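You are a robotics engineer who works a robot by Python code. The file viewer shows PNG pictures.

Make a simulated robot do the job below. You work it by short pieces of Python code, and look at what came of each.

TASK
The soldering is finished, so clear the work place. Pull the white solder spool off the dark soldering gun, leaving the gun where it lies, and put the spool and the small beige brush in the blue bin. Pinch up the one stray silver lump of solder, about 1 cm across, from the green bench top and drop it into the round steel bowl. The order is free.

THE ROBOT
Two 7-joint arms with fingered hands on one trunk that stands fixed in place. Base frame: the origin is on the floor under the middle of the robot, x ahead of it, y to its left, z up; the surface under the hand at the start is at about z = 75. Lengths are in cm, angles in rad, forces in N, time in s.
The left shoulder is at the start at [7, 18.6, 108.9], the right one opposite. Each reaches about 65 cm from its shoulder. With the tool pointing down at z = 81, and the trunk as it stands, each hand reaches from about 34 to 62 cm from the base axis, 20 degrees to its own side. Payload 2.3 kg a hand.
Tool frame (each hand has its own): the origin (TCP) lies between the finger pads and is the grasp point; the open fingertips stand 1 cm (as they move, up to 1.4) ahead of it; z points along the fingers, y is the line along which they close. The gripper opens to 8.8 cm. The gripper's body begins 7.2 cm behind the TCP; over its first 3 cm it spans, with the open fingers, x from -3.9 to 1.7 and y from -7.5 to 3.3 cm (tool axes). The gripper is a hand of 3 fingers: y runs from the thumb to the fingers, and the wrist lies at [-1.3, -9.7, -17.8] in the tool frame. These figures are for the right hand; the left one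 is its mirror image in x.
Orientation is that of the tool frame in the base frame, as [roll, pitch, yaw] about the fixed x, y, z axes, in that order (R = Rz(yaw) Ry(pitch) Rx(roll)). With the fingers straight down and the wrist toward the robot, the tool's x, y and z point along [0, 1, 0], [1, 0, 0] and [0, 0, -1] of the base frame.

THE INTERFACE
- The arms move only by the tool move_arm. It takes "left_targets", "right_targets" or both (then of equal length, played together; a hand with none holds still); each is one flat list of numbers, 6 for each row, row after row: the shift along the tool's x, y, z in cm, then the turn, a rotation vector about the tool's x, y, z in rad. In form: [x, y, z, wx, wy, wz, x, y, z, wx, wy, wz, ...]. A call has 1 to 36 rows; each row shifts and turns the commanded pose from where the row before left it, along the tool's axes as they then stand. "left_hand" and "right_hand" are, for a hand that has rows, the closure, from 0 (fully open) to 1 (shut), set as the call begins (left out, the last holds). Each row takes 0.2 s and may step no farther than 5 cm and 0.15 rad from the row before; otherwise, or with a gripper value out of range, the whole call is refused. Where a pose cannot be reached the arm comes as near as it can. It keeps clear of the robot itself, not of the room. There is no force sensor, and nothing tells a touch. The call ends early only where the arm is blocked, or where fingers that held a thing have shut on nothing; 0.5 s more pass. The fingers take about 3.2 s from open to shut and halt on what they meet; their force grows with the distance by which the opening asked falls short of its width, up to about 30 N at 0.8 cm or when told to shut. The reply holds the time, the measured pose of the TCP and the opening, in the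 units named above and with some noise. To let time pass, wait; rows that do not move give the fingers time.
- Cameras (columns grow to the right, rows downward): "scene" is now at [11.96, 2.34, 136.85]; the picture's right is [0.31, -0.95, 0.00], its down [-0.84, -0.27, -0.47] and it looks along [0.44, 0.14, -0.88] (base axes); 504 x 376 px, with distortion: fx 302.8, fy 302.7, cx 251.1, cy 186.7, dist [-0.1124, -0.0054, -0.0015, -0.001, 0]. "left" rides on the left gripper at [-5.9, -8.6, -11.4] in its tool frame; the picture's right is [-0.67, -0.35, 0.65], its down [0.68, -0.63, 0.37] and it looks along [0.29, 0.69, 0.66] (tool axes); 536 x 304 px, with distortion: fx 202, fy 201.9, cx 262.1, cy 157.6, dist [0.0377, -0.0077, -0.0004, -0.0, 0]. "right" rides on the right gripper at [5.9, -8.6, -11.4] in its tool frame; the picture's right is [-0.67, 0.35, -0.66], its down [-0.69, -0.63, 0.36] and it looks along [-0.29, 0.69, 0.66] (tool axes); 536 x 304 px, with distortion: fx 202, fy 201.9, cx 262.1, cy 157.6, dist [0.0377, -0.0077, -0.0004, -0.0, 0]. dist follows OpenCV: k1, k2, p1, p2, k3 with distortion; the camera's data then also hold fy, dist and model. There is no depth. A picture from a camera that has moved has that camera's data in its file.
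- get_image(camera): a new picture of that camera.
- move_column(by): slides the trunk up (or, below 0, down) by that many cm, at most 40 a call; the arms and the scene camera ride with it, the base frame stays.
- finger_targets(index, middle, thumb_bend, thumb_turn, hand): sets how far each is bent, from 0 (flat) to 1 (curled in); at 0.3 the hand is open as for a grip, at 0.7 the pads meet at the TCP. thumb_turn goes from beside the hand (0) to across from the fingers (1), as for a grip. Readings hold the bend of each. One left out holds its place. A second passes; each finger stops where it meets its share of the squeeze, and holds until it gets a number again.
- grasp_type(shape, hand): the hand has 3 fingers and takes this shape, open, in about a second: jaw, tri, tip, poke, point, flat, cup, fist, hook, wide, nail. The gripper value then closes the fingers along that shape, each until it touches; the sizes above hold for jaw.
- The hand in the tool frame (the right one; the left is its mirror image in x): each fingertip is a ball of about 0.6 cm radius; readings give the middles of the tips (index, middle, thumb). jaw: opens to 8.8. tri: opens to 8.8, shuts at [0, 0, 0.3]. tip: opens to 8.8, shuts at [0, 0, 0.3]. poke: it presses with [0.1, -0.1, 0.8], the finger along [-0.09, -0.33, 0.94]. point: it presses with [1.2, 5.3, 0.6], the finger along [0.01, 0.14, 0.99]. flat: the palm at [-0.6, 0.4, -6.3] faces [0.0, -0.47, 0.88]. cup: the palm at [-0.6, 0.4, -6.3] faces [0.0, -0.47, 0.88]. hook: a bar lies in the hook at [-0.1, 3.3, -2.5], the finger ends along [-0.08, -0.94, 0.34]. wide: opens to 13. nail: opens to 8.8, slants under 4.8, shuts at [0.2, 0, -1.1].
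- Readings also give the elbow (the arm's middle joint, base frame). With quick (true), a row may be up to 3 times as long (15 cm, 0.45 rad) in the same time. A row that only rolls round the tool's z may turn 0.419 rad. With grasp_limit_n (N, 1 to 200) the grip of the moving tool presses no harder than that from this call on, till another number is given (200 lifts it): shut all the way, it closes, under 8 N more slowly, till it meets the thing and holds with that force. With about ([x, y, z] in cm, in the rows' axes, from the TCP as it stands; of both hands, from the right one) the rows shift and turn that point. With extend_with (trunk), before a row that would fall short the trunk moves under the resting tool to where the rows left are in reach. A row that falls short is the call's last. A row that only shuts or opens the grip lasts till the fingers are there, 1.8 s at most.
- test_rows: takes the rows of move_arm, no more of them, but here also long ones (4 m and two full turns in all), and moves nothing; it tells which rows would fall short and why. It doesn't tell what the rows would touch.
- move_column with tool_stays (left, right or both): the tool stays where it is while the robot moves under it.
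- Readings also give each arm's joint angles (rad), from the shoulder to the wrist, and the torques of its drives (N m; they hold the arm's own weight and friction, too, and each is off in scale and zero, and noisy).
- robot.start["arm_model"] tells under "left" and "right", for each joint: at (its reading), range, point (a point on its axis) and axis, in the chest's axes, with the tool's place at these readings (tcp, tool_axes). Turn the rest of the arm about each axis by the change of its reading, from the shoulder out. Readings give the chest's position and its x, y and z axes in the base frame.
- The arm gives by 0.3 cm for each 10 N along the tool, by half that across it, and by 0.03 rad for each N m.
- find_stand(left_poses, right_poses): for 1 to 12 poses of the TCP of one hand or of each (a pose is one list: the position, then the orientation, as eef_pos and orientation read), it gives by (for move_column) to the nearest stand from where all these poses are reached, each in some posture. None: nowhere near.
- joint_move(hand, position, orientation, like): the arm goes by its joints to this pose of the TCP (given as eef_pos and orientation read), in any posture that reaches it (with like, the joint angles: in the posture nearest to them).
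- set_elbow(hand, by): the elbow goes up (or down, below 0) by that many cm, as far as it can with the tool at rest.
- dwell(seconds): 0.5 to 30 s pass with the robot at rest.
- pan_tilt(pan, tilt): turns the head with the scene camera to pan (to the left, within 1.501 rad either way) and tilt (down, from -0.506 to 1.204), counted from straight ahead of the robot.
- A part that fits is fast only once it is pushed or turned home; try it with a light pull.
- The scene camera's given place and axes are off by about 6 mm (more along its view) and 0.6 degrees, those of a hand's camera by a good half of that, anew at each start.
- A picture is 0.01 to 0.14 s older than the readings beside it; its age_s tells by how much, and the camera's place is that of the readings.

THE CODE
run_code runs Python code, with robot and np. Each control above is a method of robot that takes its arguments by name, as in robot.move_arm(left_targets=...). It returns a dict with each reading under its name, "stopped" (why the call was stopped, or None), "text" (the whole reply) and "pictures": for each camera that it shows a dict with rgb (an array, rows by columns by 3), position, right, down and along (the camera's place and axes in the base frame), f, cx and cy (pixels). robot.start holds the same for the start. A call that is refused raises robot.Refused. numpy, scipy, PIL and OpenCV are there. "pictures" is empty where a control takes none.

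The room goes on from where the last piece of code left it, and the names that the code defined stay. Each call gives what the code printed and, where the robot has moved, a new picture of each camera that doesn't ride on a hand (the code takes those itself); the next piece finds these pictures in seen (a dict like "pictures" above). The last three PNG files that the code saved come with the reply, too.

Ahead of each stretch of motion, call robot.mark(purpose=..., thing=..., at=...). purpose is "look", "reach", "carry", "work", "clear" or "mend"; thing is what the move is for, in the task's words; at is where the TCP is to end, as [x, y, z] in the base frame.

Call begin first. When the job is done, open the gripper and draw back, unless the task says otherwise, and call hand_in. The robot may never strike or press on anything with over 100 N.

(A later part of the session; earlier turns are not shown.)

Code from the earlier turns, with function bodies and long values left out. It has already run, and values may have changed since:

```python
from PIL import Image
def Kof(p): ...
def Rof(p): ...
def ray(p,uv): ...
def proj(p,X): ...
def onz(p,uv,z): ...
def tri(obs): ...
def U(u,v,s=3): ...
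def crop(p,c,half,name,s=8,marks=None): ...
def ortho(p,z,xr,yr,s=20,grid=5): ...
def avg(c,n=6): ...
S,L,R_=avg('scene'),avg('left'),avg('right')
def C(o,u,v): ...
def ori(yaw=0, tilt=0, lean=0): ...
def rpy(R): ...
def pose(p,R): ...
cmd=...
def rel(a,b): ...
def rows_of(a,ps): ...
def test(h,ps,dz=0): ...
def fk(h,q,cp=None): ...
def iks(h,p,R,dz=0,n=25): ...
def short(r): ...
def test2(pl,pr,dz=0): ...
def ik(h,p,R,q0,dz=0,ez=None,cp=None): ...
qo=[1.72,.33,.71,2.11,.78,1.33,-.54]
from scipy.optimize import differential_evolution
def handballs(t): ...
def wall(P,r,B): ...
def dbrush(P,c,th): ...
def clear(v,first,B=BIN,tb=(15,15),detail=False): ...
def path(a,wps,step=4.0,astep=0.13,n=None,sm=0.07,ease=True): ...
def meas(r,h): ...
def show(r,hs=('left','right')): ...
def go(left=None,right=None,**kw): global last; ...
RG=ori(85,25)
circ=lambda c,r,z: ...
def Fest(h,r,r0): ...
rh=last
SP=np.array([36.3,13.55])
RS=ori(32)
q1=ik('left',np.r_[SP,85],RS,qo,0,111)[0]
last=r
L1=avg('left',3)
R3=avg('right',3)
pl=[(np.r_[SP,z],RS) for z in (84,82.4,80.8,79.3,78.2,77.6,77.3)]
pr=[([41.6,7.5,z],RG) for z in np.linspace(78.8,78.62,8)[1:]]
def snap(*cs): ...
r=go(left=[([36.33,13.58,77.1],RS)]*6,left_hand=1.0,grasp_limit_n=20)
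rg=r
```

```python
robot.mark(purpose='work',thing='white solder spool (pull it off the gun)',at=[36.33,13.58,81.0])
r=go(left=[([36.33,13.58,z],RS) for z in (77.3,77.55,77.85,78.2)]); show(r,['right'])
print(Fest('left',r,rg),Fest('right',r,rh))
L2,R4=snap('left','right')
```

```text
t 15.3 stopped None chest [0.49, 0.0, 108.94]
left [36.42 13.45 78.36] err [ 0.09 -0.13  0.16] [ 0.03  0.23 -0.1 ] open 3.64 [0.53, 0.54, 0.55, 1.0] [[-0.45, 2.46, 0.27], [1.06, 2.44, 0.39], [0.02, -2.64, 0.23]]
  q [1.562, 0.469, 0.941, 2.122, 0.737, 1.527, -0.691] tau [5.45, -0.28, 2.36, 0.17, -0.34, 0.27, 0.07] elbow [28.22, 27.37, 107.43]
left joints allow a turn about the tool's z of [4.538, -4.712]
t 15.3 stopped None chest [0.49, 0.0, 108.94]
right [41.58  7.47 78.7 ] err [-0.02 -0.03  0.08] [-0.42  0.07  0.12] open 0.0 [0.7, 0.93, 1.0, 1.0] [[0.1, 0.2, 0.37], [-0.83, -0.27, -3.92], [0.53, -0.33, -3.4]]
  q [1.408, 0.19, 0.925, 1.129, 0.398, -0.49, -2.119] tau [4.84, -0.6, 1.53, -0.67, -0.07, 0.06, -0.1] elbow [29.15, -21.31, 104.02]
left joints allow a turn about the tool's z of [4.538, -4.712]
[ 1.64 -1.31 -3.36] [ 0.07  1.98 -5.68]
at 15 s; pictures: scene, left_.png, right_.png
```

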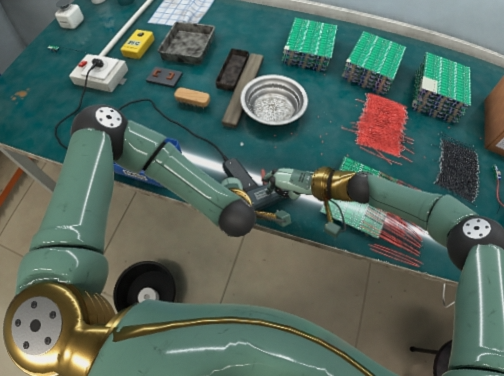

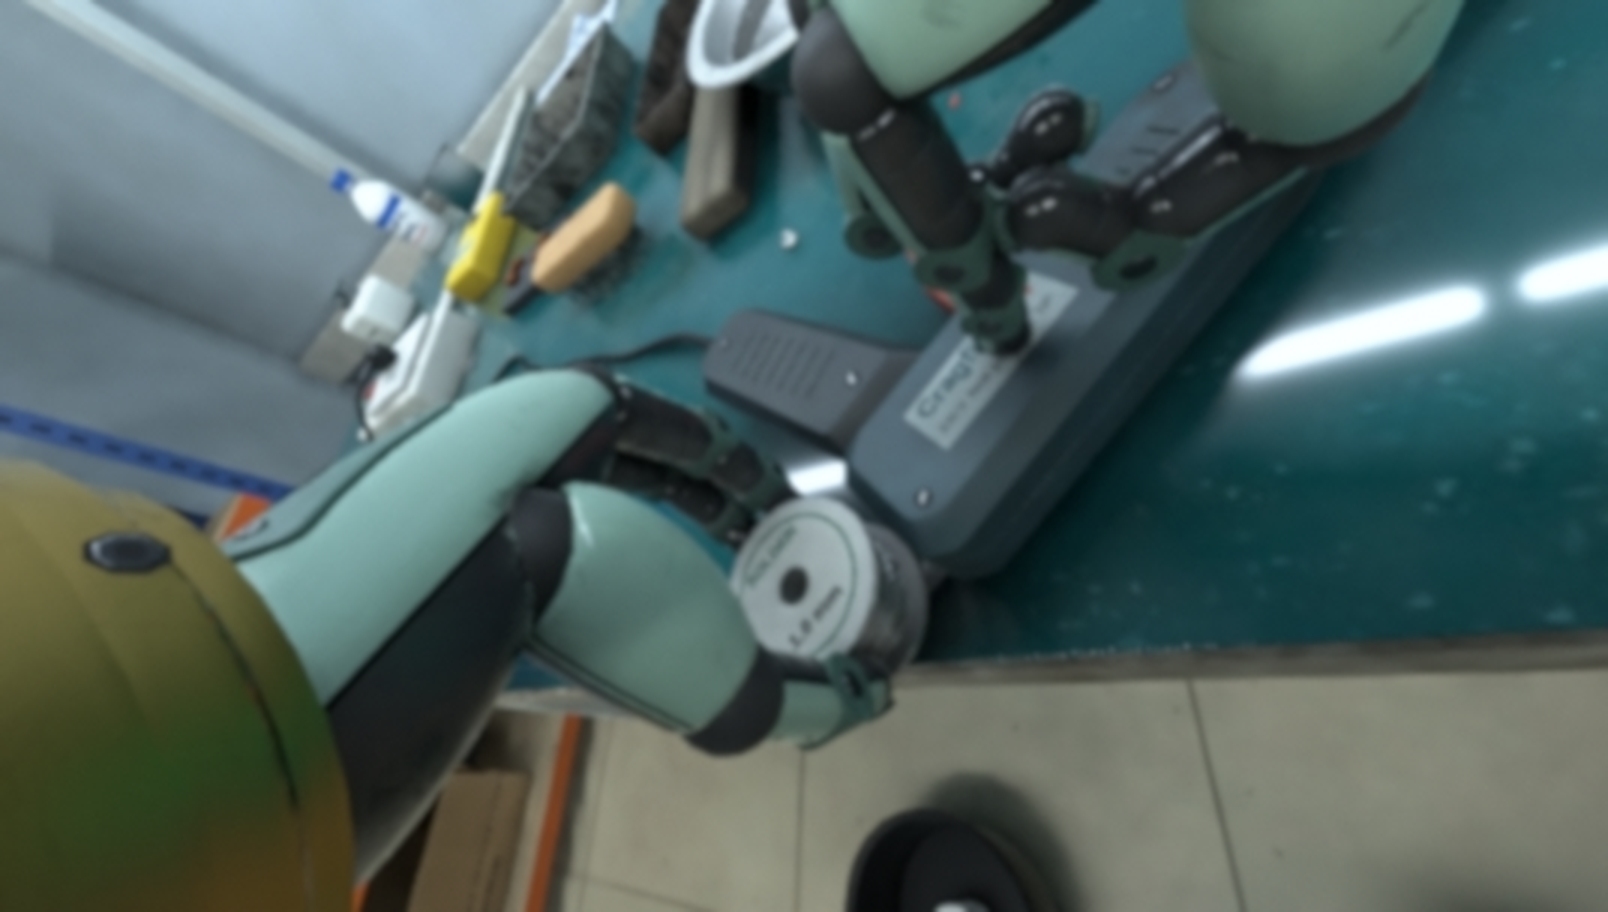

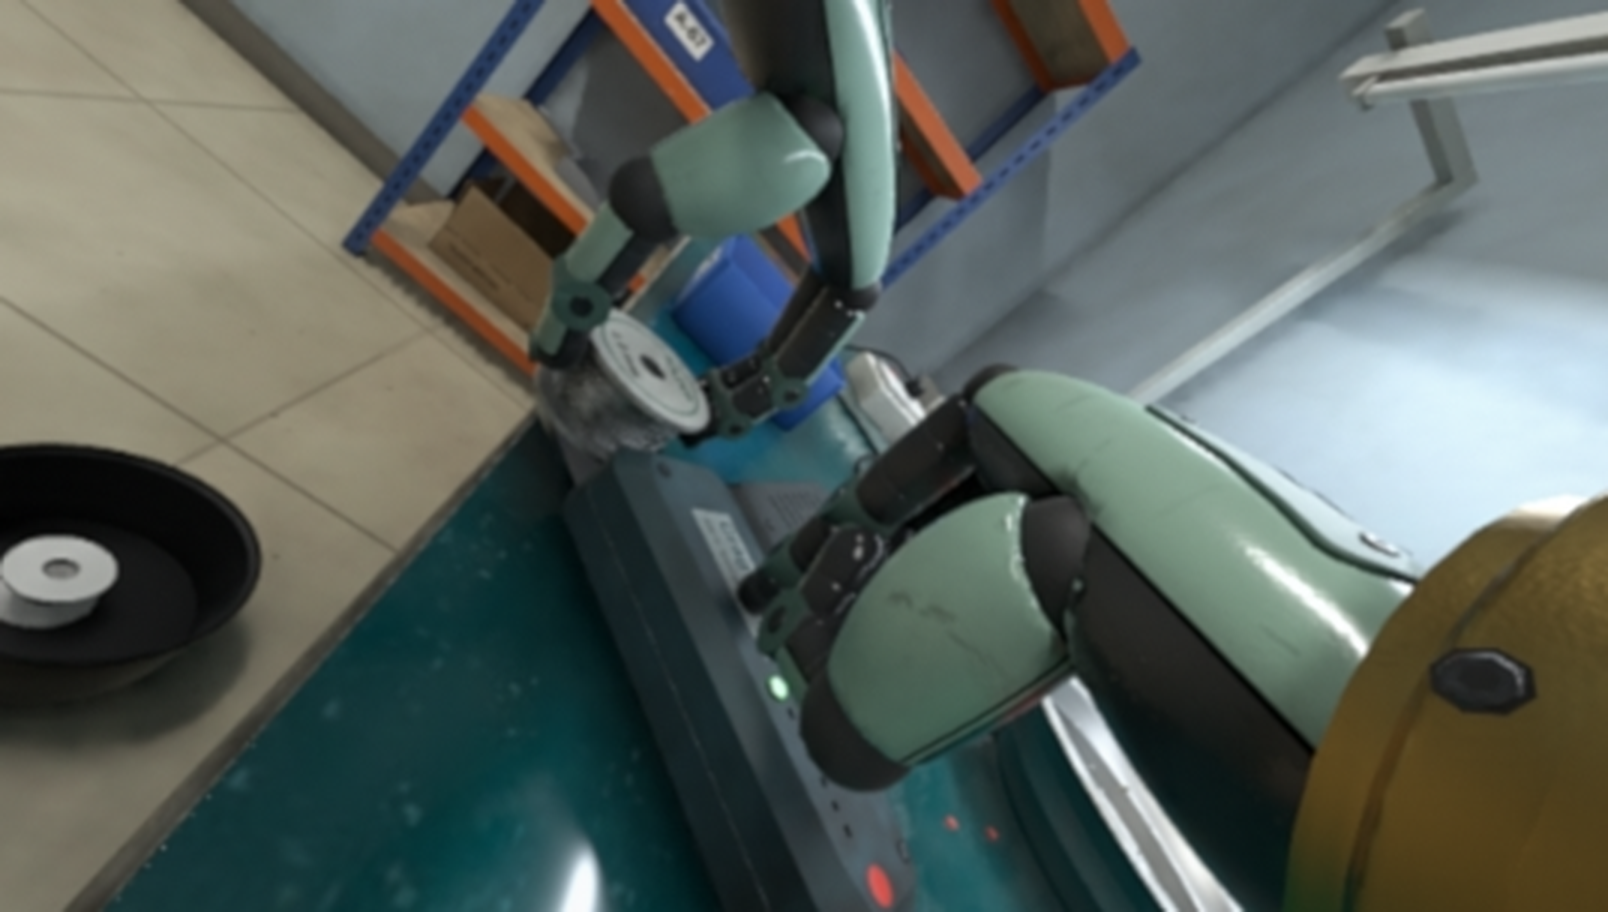

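```python
r=go(left=[([36.33,13.58,z],RS) for z in (78.7,79.3,80.1,81.0)])
L2,R4=snap('left','right')
BIN=[36.85,46.65,31.4,44.6,80.2]
s=differential_evolution(clear,[(38,45),(33,43),(10,70),(38,45),(33,43),(20,80),(-1,1)],args=('spool',BIN),seed=0,maxiter=120,popsize=14,polish=False)
print(s.x,clear(s.x,'spool',BIN,detail=True))
```

```text
t 17.3 stopped None chest [0.49, 0.01, 108.94]
left [36.28 13.52 80.93] err [-0.05 -0.06 -0.07] [ 0.03  0.23 -0.1 ] open 3.55 [0.54, 0.53, 0.55, 1.0] [[-0.46, 2.39, 0.27], [1.0, 2.53, 0.28], [-0.05, -2.7, 0.28]]
  q [1.653, 0.503, 0.977, 2.197, 0.819, 1.557, -0.716] tau [5.85, 0.29, 2.43, 0.23, -0.32, 0.31, 0.07] elbow [28.1, 28.01, 109.21]
left joints allow a turn about the tool's z of [4.538, -4.712]
[41.28 34.72 32.37 41.75 40.24 52.52  0.73] [0.51 0.54 0.92 0.51 0.52 1.25]
at 17 s; pictures: scene, left_.png, right_.png
```

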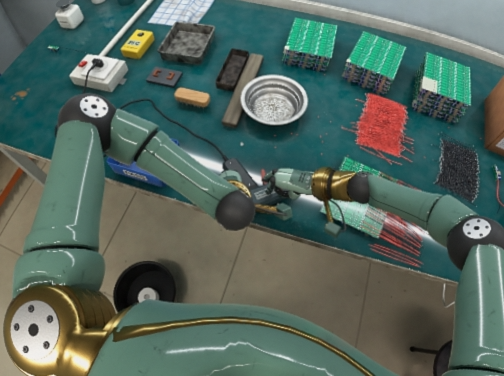

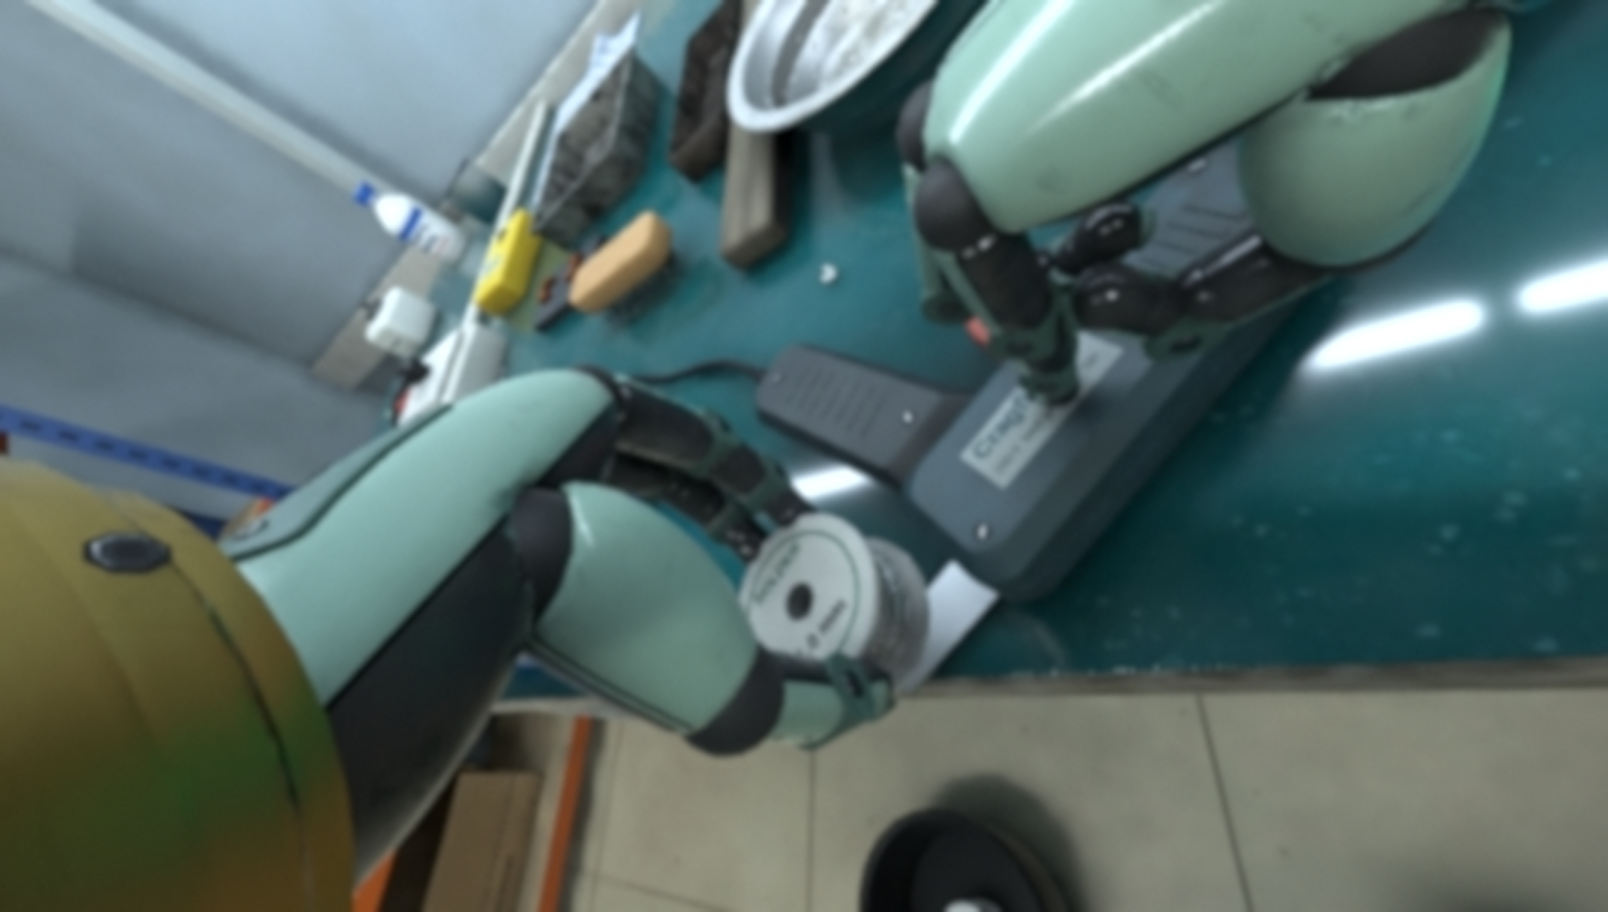

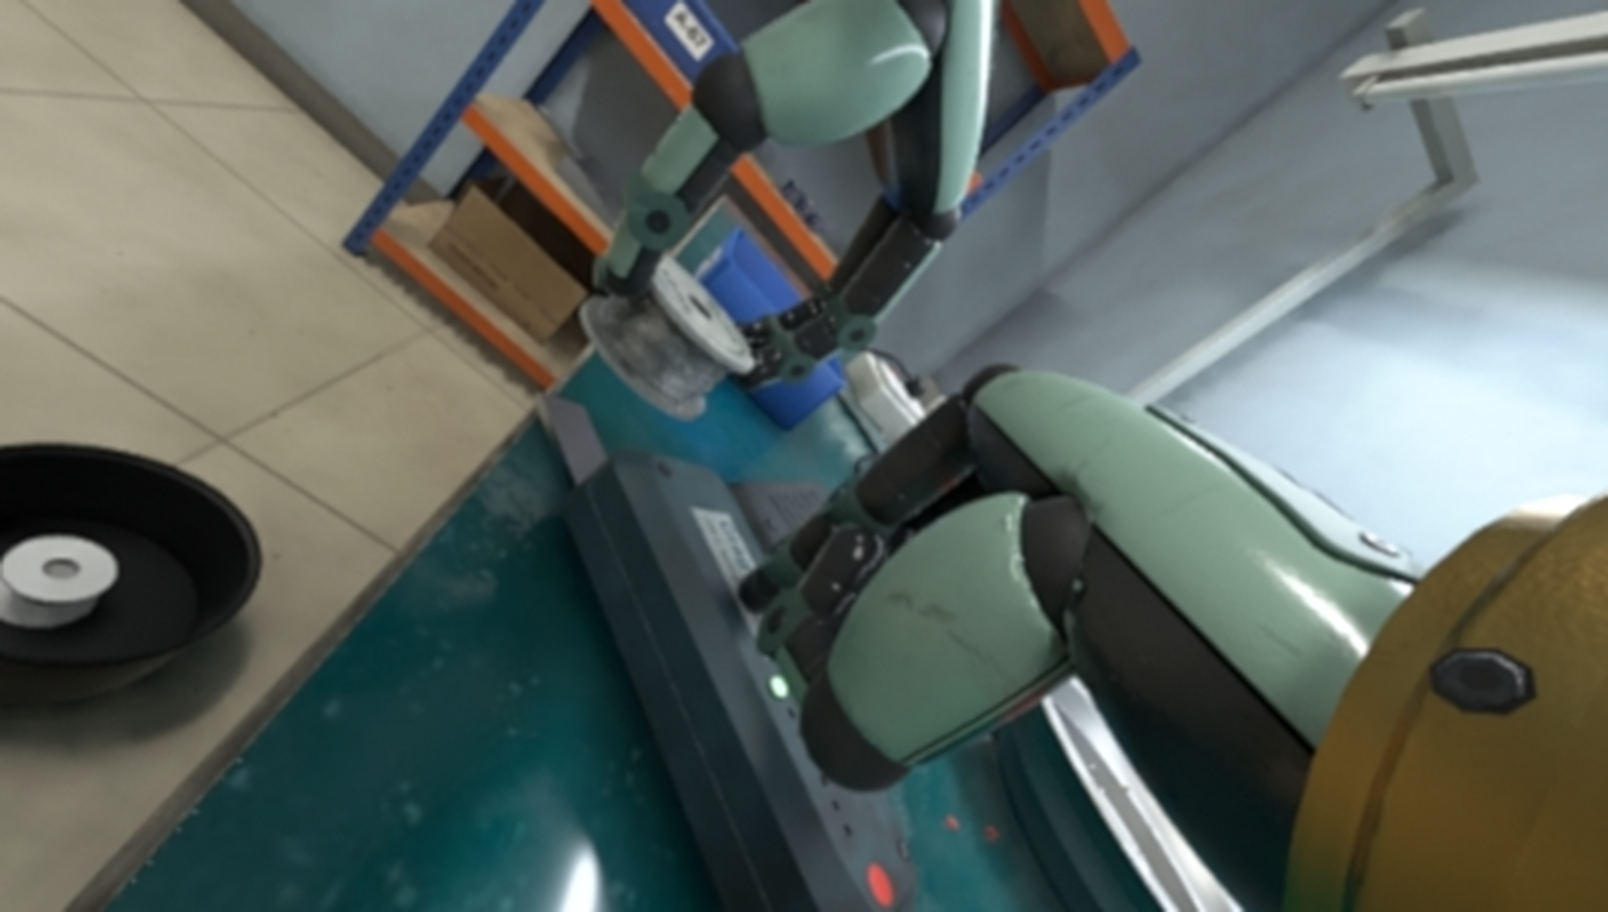

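```python
RB=ori(34)
pl=path(cmd['left'],[([37.5,18,84.5],RS),([40.5,30,85],RB),([41.3,34.9,83.8],RB)],n=12)
pr=path(cmd['right'],[([41.6,7.3,84],RG),([42,-12,100],ori(45,15))],n=12,sm=0.05)
t=test2(pl+[([41.3,34.9,77.2],RB)],pr+pr[-1:]); print(t); print([p[0] for p in pr[:4]])
if 'every row' in t:
    robot.mark(purpose='carry',thing='white solder spool to the blue bin',at=[41.3,34.9,77.3])
    r=go(left=pl,right=pr)
    L3,R5=snap('left','right')
    Image.fromarray(ortho(L3,80.2,(34,49),(27,47),40,1)).save('o1.png')
```

```text
every row is in reach
[array([41.6 ,  7.44, 80.07]), array([41.6 ,  7.17, 82.89]), array([41.63,  5.8 , 85.16]), array([41.68,  3.63, 87.04])]
t 21.0 stopped None chest [0.47, 0.15, 108.88]
left [41.27 34.89 83.82] err [-0.03 -0.01  0.02] [ 0.15 -0.17  0.18] open 3.55 [0.54, 0.53, 0.55, 1.0] [[-0.68, 2.45, 0.31], [0.86, 2.51, 0.28], [0.01, -2.65, 0.2]]
  q [1.988, 1.265, 0.752, 1.941, 0.806, 1.018, -1.559] tau [4.05, -2.06, 3.04, -0.12, -0.42, -0.1, 0.11] elbow [15.46, 39.81, 110.75]
right [ 41.73 -12.02 100.14] err [-0.27 -0.02  0.14] [ 0.07 -0.11 -0.02] open 0.0 [0.71, 0.93, 1.0, 1.0] [[0.18, 0.07, 0.32], [-0.75, -0.33, -4.03], [0.51, -0.31, -3.47]]
  q [2.775, 0.565, 0.194, 2.077, 0.663, -0.201, -1.6] tau [3.75, -1.55, 2.15, -2.42, 0.09, -0.07, -0.05] elbow [16.24, -30.52, 126.55]
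left joints allow a turn about the tool's z of [0.524, -1.92]
right joints allow a turn about the tool's z of [6.283, -2.967]
at 21 s; pictures: scene, left_.png, right_.png, o1.png
```

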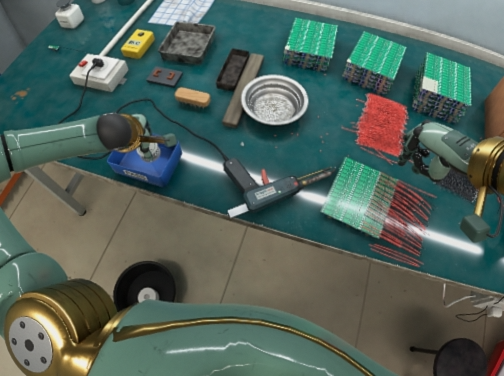

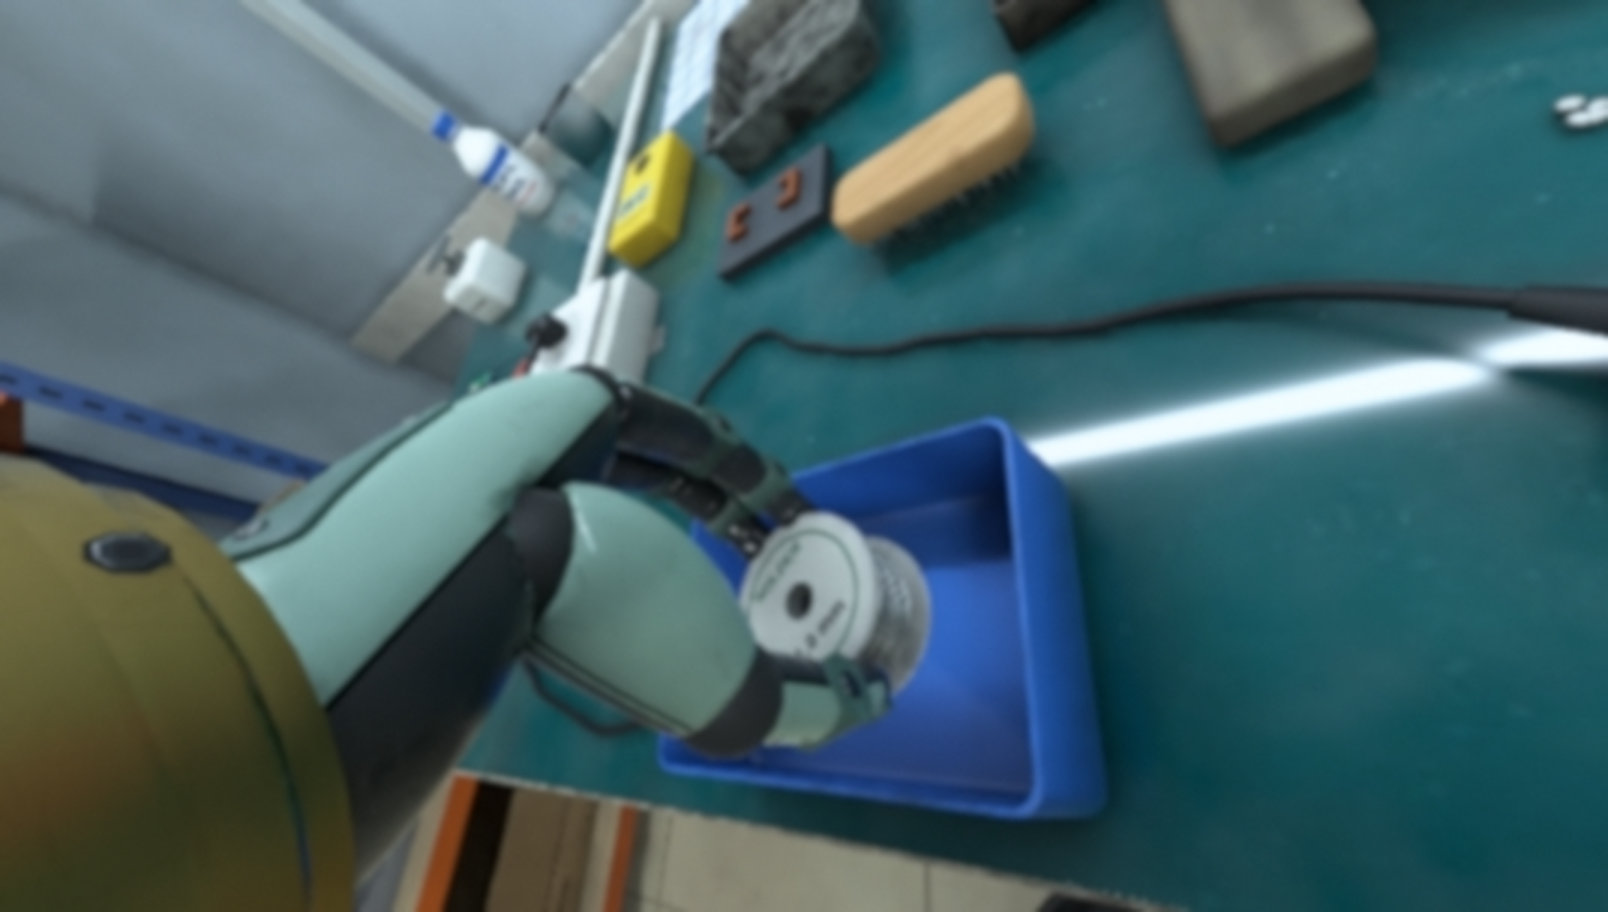

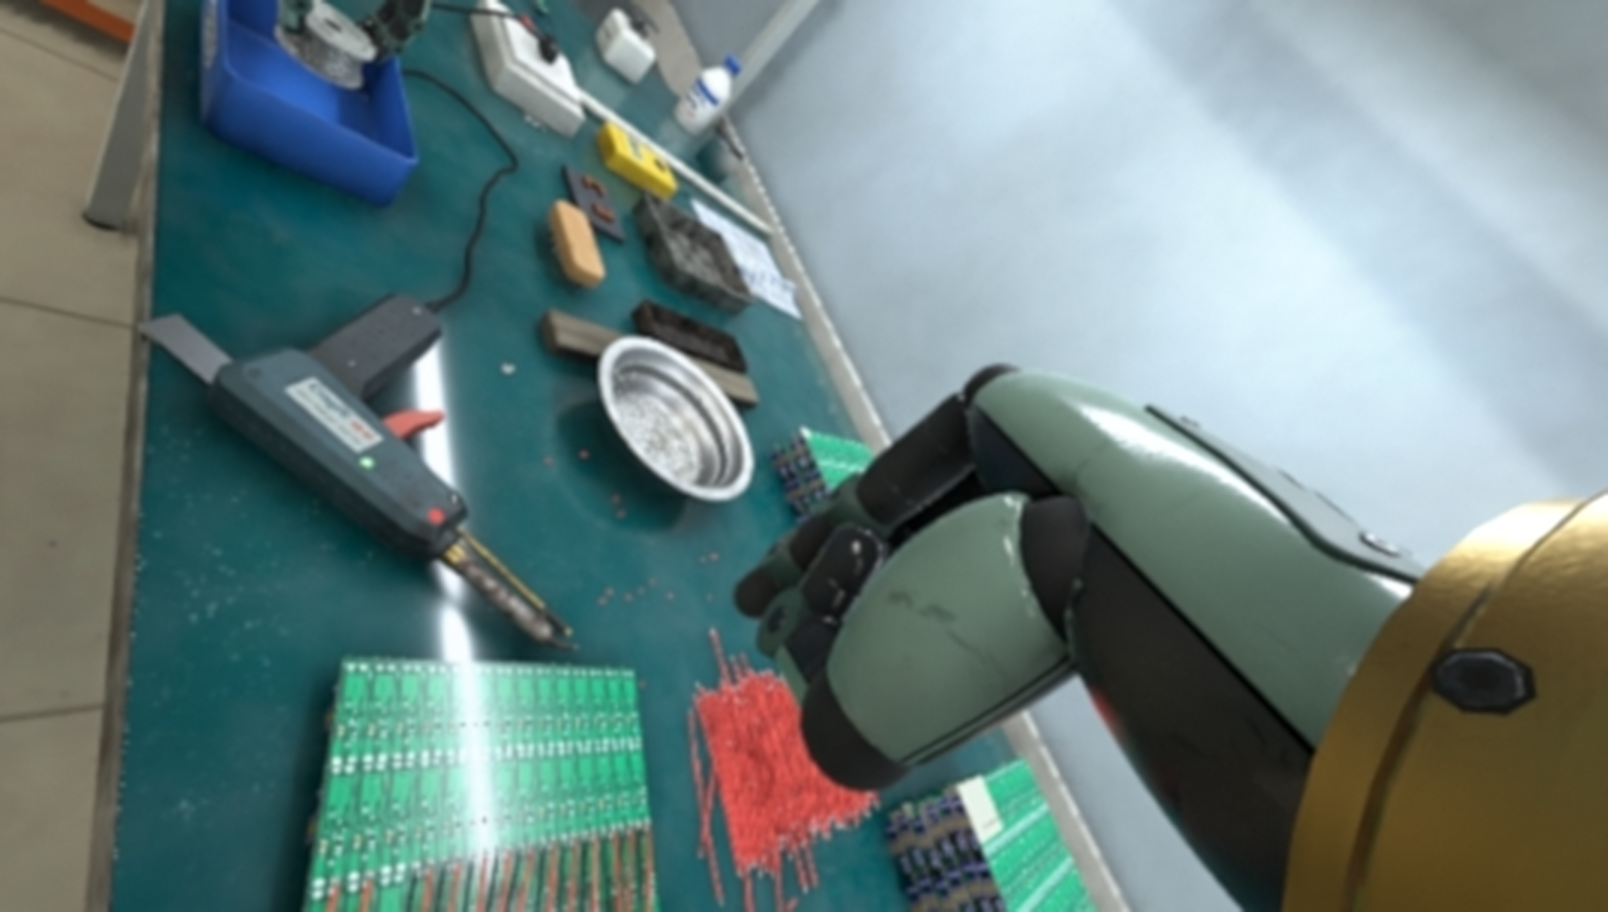

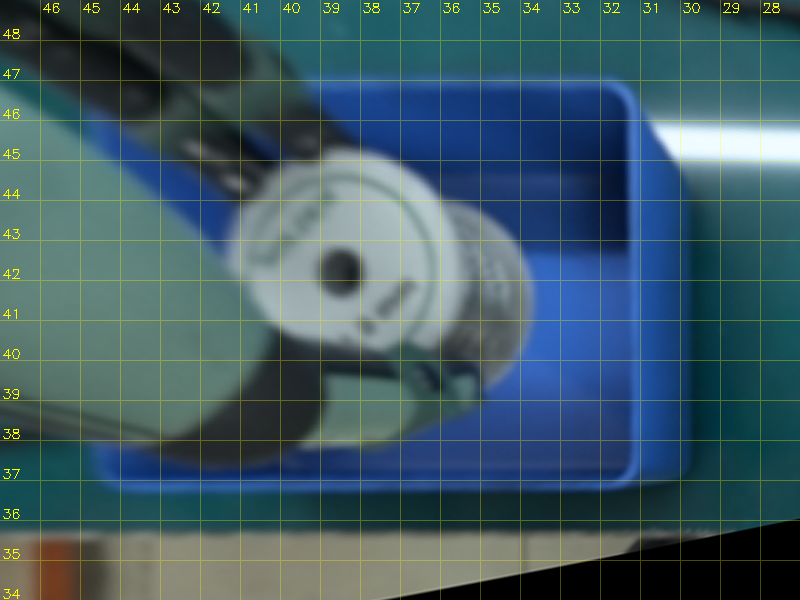

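```python
ra=last
r=go(left=[([41.45,34.85,z],RB) for z in (82.8,81.2,79.7,78.5,77.7,77.3)]); print(Fest('left',r,ra))
if r['stopped'] is None and abs(r['left_eef_pos'][2]-77.3)<0.4:
    robot.mark(purpose='clear',thing='white solder spool',at=[41.45,34.85,84])
    r=go(left=[cmd['left']]*2,left_hand=0.35)
L4,R5=snap('left','right')
```

```text
t 22.7 stopped None chest [0.16, 0.07, 109.04]
left [41.42 34.76 77.5 ] err [-0.03 -0.09  0.2 ] [-0.32 -0.29  0.24] open 3.43 [0.54, 0.53, 0.55, 1.0] [[-0.49, 2.35, 0.3], [0.86, 2.51, 0.28], [-0.02, -2.68, 0.34]]
  q [1.686, 1.143, 0.789, 1.789, 0.604, 0.871, -1.325] tau [1.59, -1.13, 1.06, 0.19, 0.18, -0.44, 0.08] elbow [18.25, 38.57, 108.82]
left joints allow a turn about the tool's z of [1.745, -1.745]
[-2.29  0.51 -5.13]
t 24.0 stopped None chest [0.49, 0.1, 109.07]
left [41.44 34.88 77.27] err [-0.01  0.03 -0.03] [ 0.03 -0.17  0.24] open 5.78 [0.44, 0.44, 0.43, 0.99] [[-0.44, 3.45, 0.29], [0.84, 3.44, 0.28], [-0.03, -3.6, 0.31]]
  q [1.681, 1.145, 0.787, 1.787, 0.602, 0.866, -1.321] tau [4.52, -0.47, 2.55, -0.11, -0.26, 0.04, 0.06] elbow [18.25, 38.57, 108.82]
left joints allow a turn about the tool's z of [1.745, -1.745]
at 24 s; pictures: scene, left_.png, right_.png
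```

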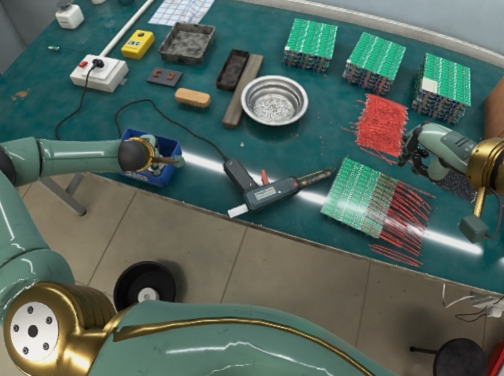

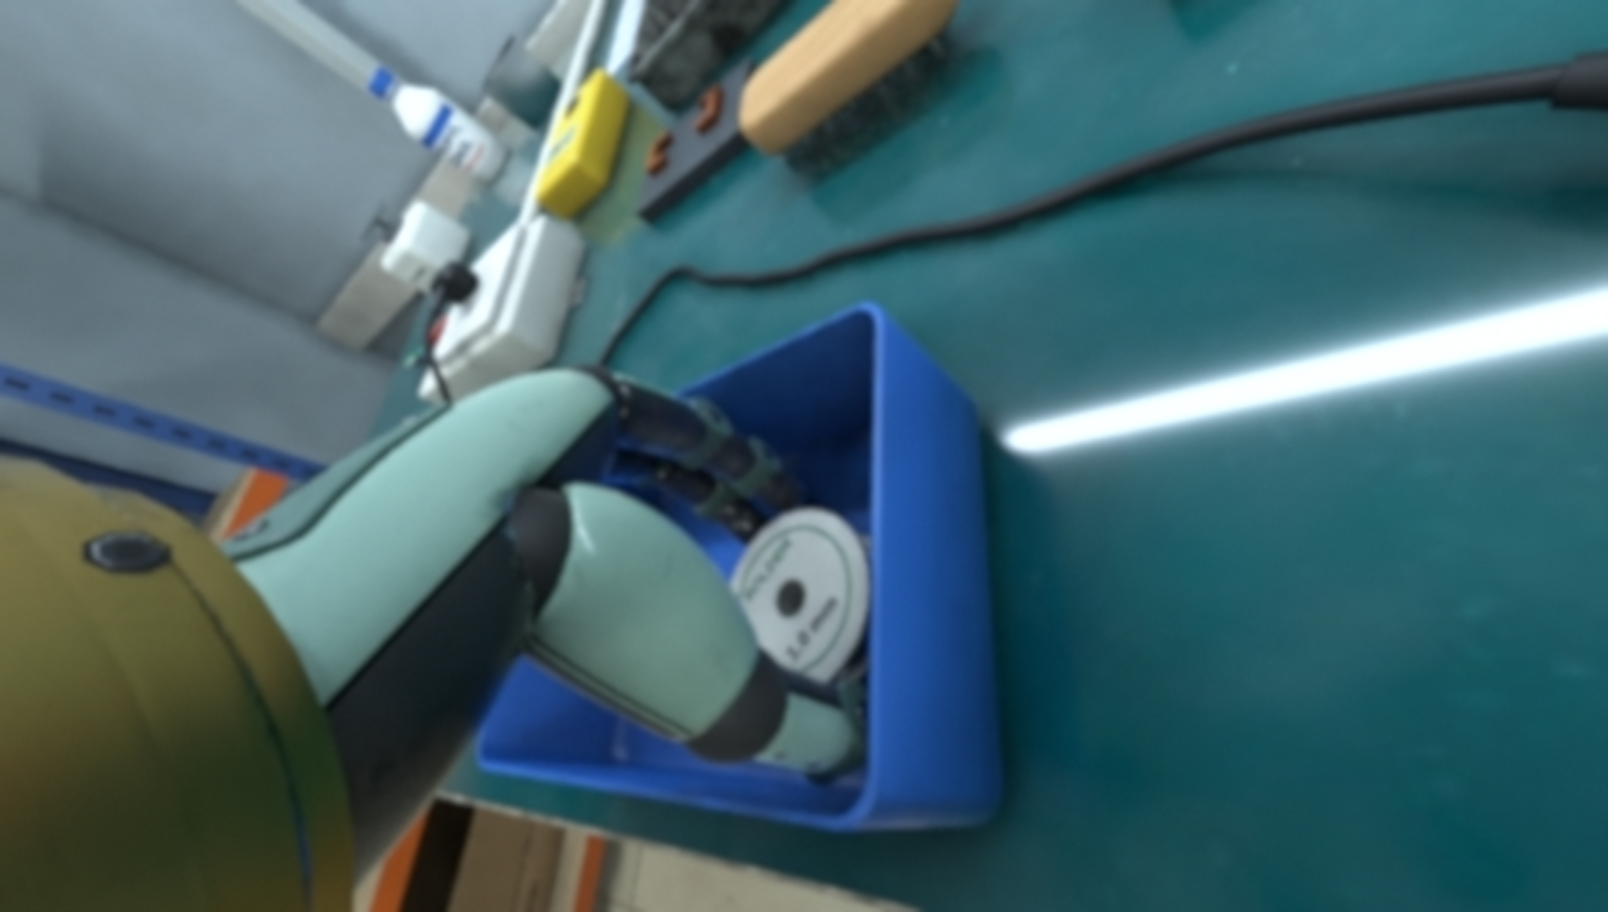

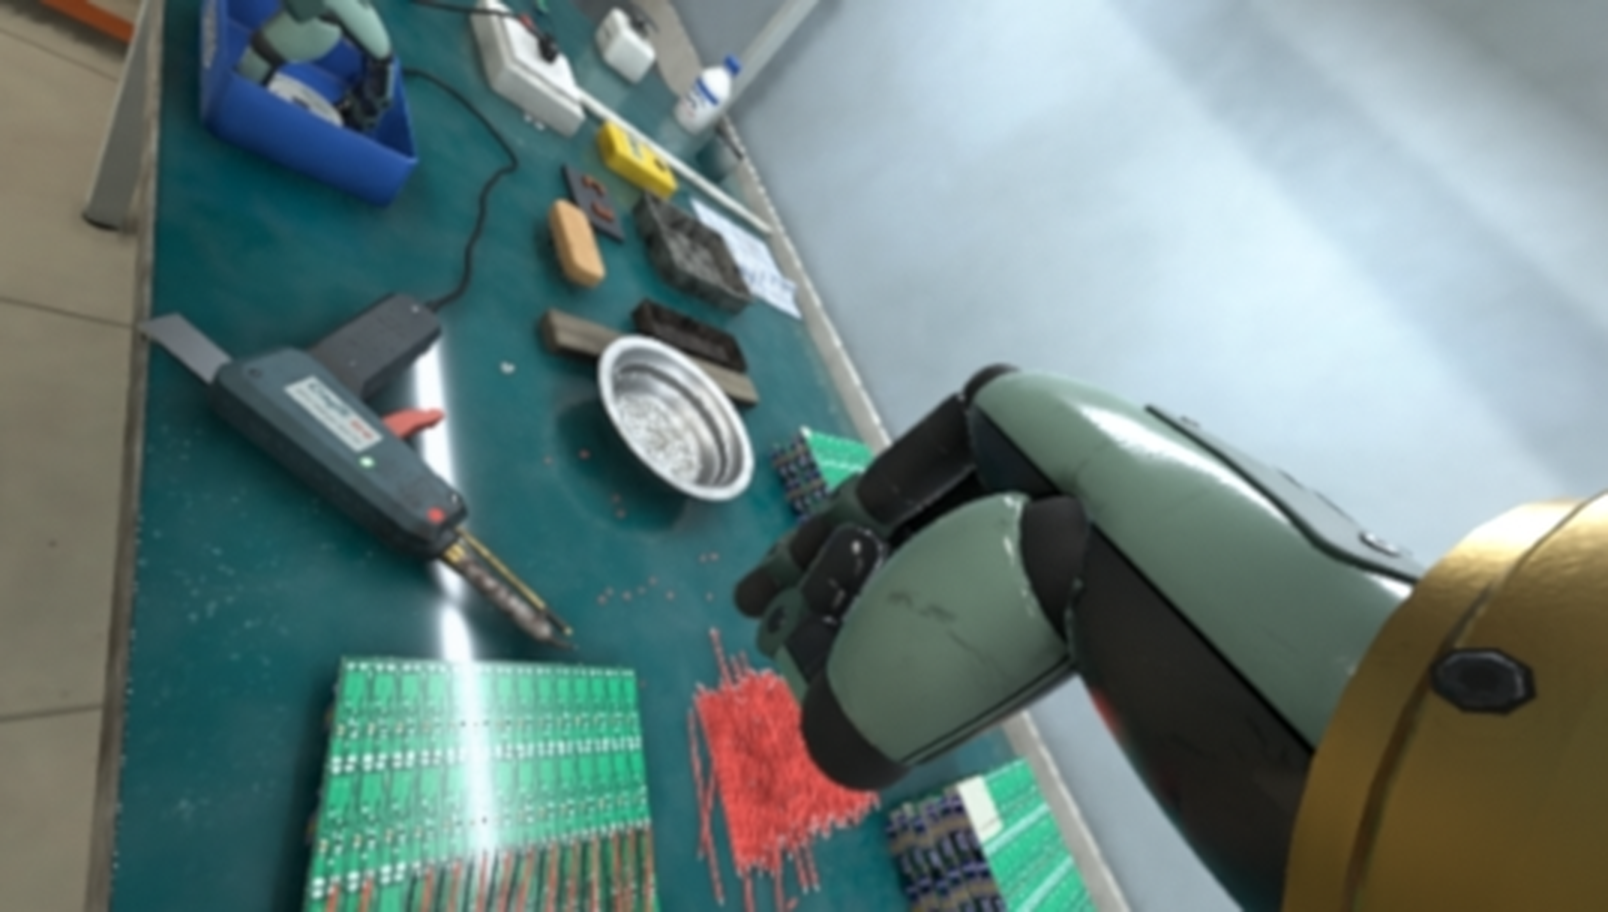

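```python
Image.fromarray(np.vstack([np.hstack([ortho(p,z,(56,68),(28,42),25,1) for p in (L3,L4,R_,R5)]) for z in (78.5,78.2,76.8)])).save('o1.png')
for dz in (13,17):
  for t,l in [(8,15),(12,10),(12,15),(15,10),(18,5),(20,0),(15,15)]:
    ps=[([41.45,34.85,77.3],RB),([41.45,34.85,83],RB),([52,35,84],ori(10,t,l)),([62.3,34.8,82.5],ori(0,t,l)),([62.9,34.8,77.7],ori(0,t,l)),([61,34.8,82],ori(0,t,l)),([50,38,86],ori(30,t,l)),([41.9,40.2,85.5],ori(52,t,l)),([41.9,40.2,78],ori(52,t,l))]
    print(dz,t,l,short(test('left',ps,dz)))
```

```text
13 8 15 left hand would fall short: row 4, 5, 6 (row 4: joint 7 at its end (1 is at the shoulder); short by 2.3 cm and 0.035 rad; another posture of the arm reaches the last pose; with extend_with the robot looks for a place from which the rows are in reach)
13 12 10 left hand would fall short: row 4, 5, 6 (row 4: joint 7 at its end (1 is at the shoulder); short by 2.0 cm and 0.035 rad; another posture of the arm reaches the last pose; with extend_with the robot looks for a place from which the rows are in reach)
13 12 15 left hand would fall short: row 5 (row 5: the arm is stretched; short by 2.4 cm and 0.0 rad; another posture of the arm reaches the last pose; with extend_with the robot looks for a place from which the rows are in reach)
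13 15 10 left hand would fall short: row 5 (row 5: the arm is stretched; short by 0.8 cm and 0.0 rad; another posture of the arm reaches the last pose; with extend_with the robot looks for a place from which the rows are in reach)
13 18 5 every row is in reach
13 20 0 every row is in reach
13 15 15 every row is in reach
17 8 15 left hand would fall short: row 4, 5 (row 4: the arm is stretched; short by 1.4 cm and 0.017 rad; another posture of the arm reaches the last pose; with extend_with the robot looks for a place from which the rows are in reach)
17 12 10 left hand would fall short: row 4, 5 (row 4: the arm is stretched; short by 0.7 cm and 0.017 rad; another posture of the arm reaches the last pose; with extend_with the robot looks for a place from which the rows are in reach)
17 12 15 left hand would fall short: row 5 (row 5: the arm is stretched; short by 1.2 cm and 0.0 rad; another posture of the arm reaches the last pose; with extend_with the robot looks for a place from which the rows are in reach)
17 15 10 every row is in reach
17 18 5 every row is in reach
17 20 0 every row is in reach
17 15 15 every row is in reach
at 24 s; pictures: scene, o1.png
```

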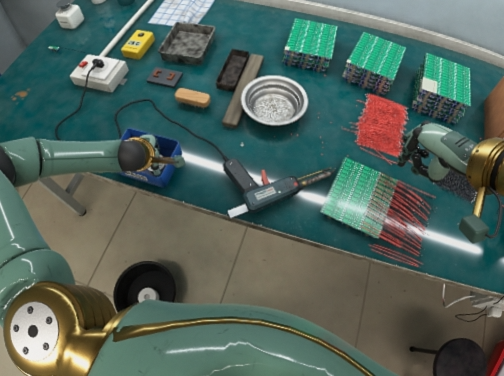

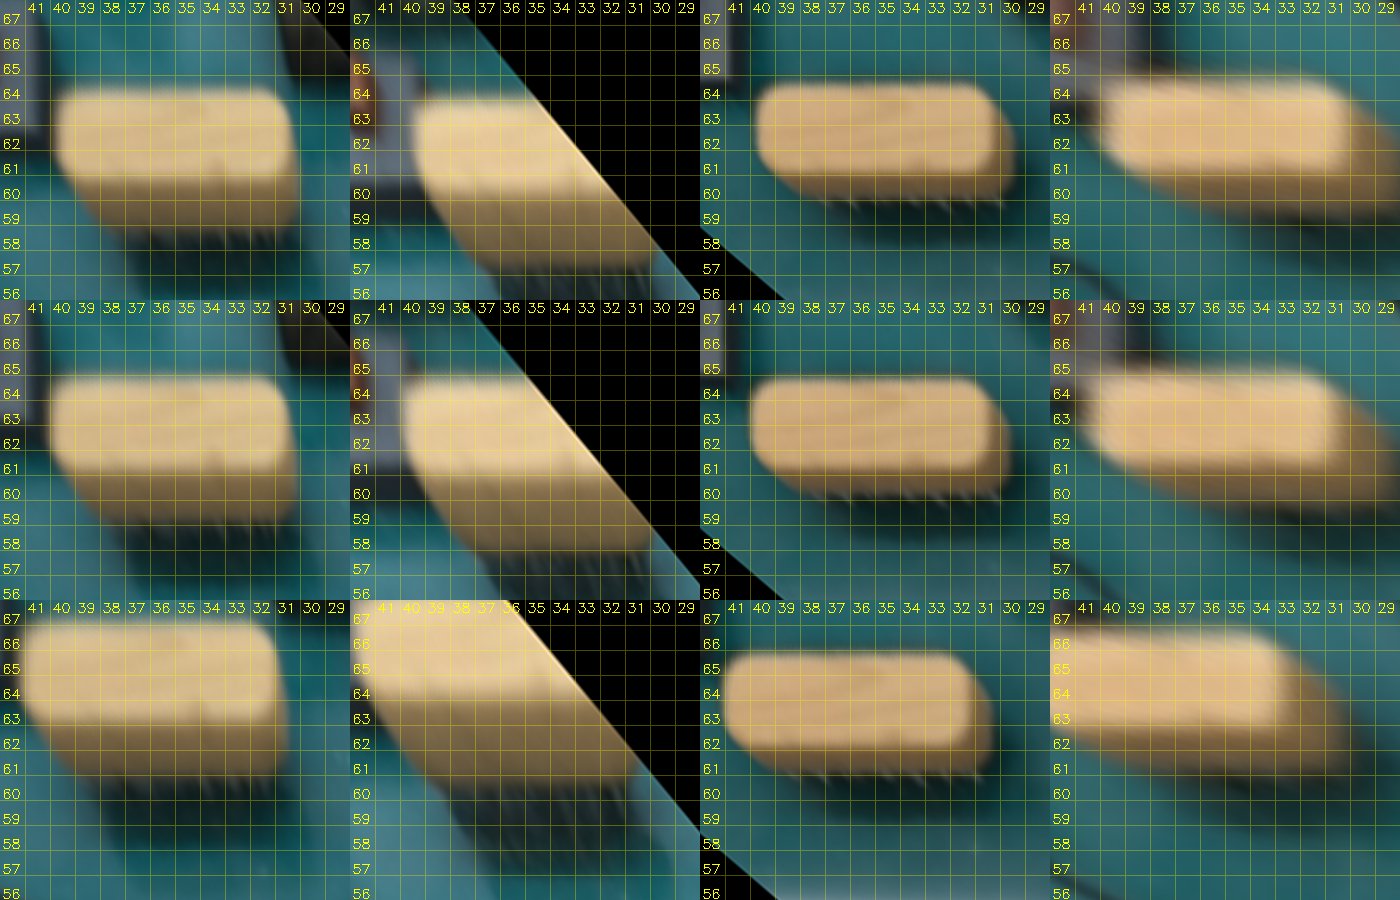

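```python
RBr=ori(0,16,12)
ps=[([41.45,34.85,77.3],RB),([41.45,34.85,83],RB),([52,35,84],ori(10,16,12)),([62.3,35.2,82.5],RBr),([63.2,35.3,77.1],RBr)]
t1=short(test('left',ps,17)); print(t1)
ps=[([41.45,34.85,77.3],RB),([41.45,34.85,84],RB),([53.9,18.1,82],ori(10)),([53.9,18.1,74.5],ori(10)),([54.5,18,84],ori(10,10)),([66,14,84],ori(0,32)),([66,14,80],ori(0,32))]
print(short(test('left',ps,17)))
pl=[([41.45,34.85,z],RB) for z in (78.1,79.5,81.3)]+path((np.array([41.45,34.85,81.3]),RB),[([42,34.9,84],RB),([50,35,85.5],ori(14,12,8))],n=6,ease=False)
t2=short(test('left',pl)); print(t2)
if 'every' in t1 and 'every' in t2:
    robot.mark(purpose='clear',thing='white solder spool',at=[50,35,85.5])
    r=go(left=pl)
    robot.mark(purpose='reach',thing='small beige brush',at=[63.0,35.3,77.25])
    r=robot.move_column(by=-17,tool_stays='left'); last=r
    cmd['right']=(cmd['right'][0]-[0,0,17],cmd['right'][1]); show(r)
    L5,R6=snap('left','right')
```

```text
every row is in reach
every row is in reach
every row is in reach
t 26.2 stopped None chest [0.63, 0.03, 109.07]
left [50.17 34.96 85.49] err [ 0.17 -0.04 -0.01] [-0.03 -0.    0.12] open 5.73 [0.44, 0.44, 0.43, 0.99] [[-0.44, 3.45, 0.29], [0.84, 3.44, 0.28], [-0.03, -3.6, 0.31]]
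  q [1.881, 1.045, 0.775, 1.641, 0.623, 0.712, -1.721] tau [5.44, -0.68, 3.15, -0.41, -0.31, 0.04, 0.1] elbow [19.75, 37.53, 111.37]
left joints allow a turn about the tool's z of [0.349, -1.745]
t 29.2 stopped None chest [0.34, 0.12, 91.8]
left [50.15 35.   85.52] err [0.15 0.   0.02] [-0.11 -0.01 -0.11] open 5.73 [0.44, 0.44, 0.43, 0.99] [[-0.44, 3.45, 0.29], [0.84, 3.44, 0.28], [-0.03, -3.6, 0.31]]
  q [2.374, 1.059, 0.866, 1.618, 1.237, 1.012, -2.33] tau [4.76, -2.7, 3.21, -1.12, -0.27, -0.33, 0.07] elbow [17.04, 38.08, 100.08]
right [ 41.71 -12.06  83.12] err [-0.29 -0.06  0.12] [ 0.13  0.01 -0.04] open 0.0 [0.71, 0.93, 1.0, 1.0] [[0.18, 0.07, 0.32], [-0.75, -0.33, -4.03], [0.51, -0.31, -3.47]]
  q [2.773, 0.56, 0.195, 2.073, 0.674, -0.202, -1.609] tau [4.07, -2.11, 2.14, -2.7, 0.13, -0.14, -0.09] elbow [16.13, -30.39, 109.24]
at 29 s; pictures: scene, left_.png, right_.png
```

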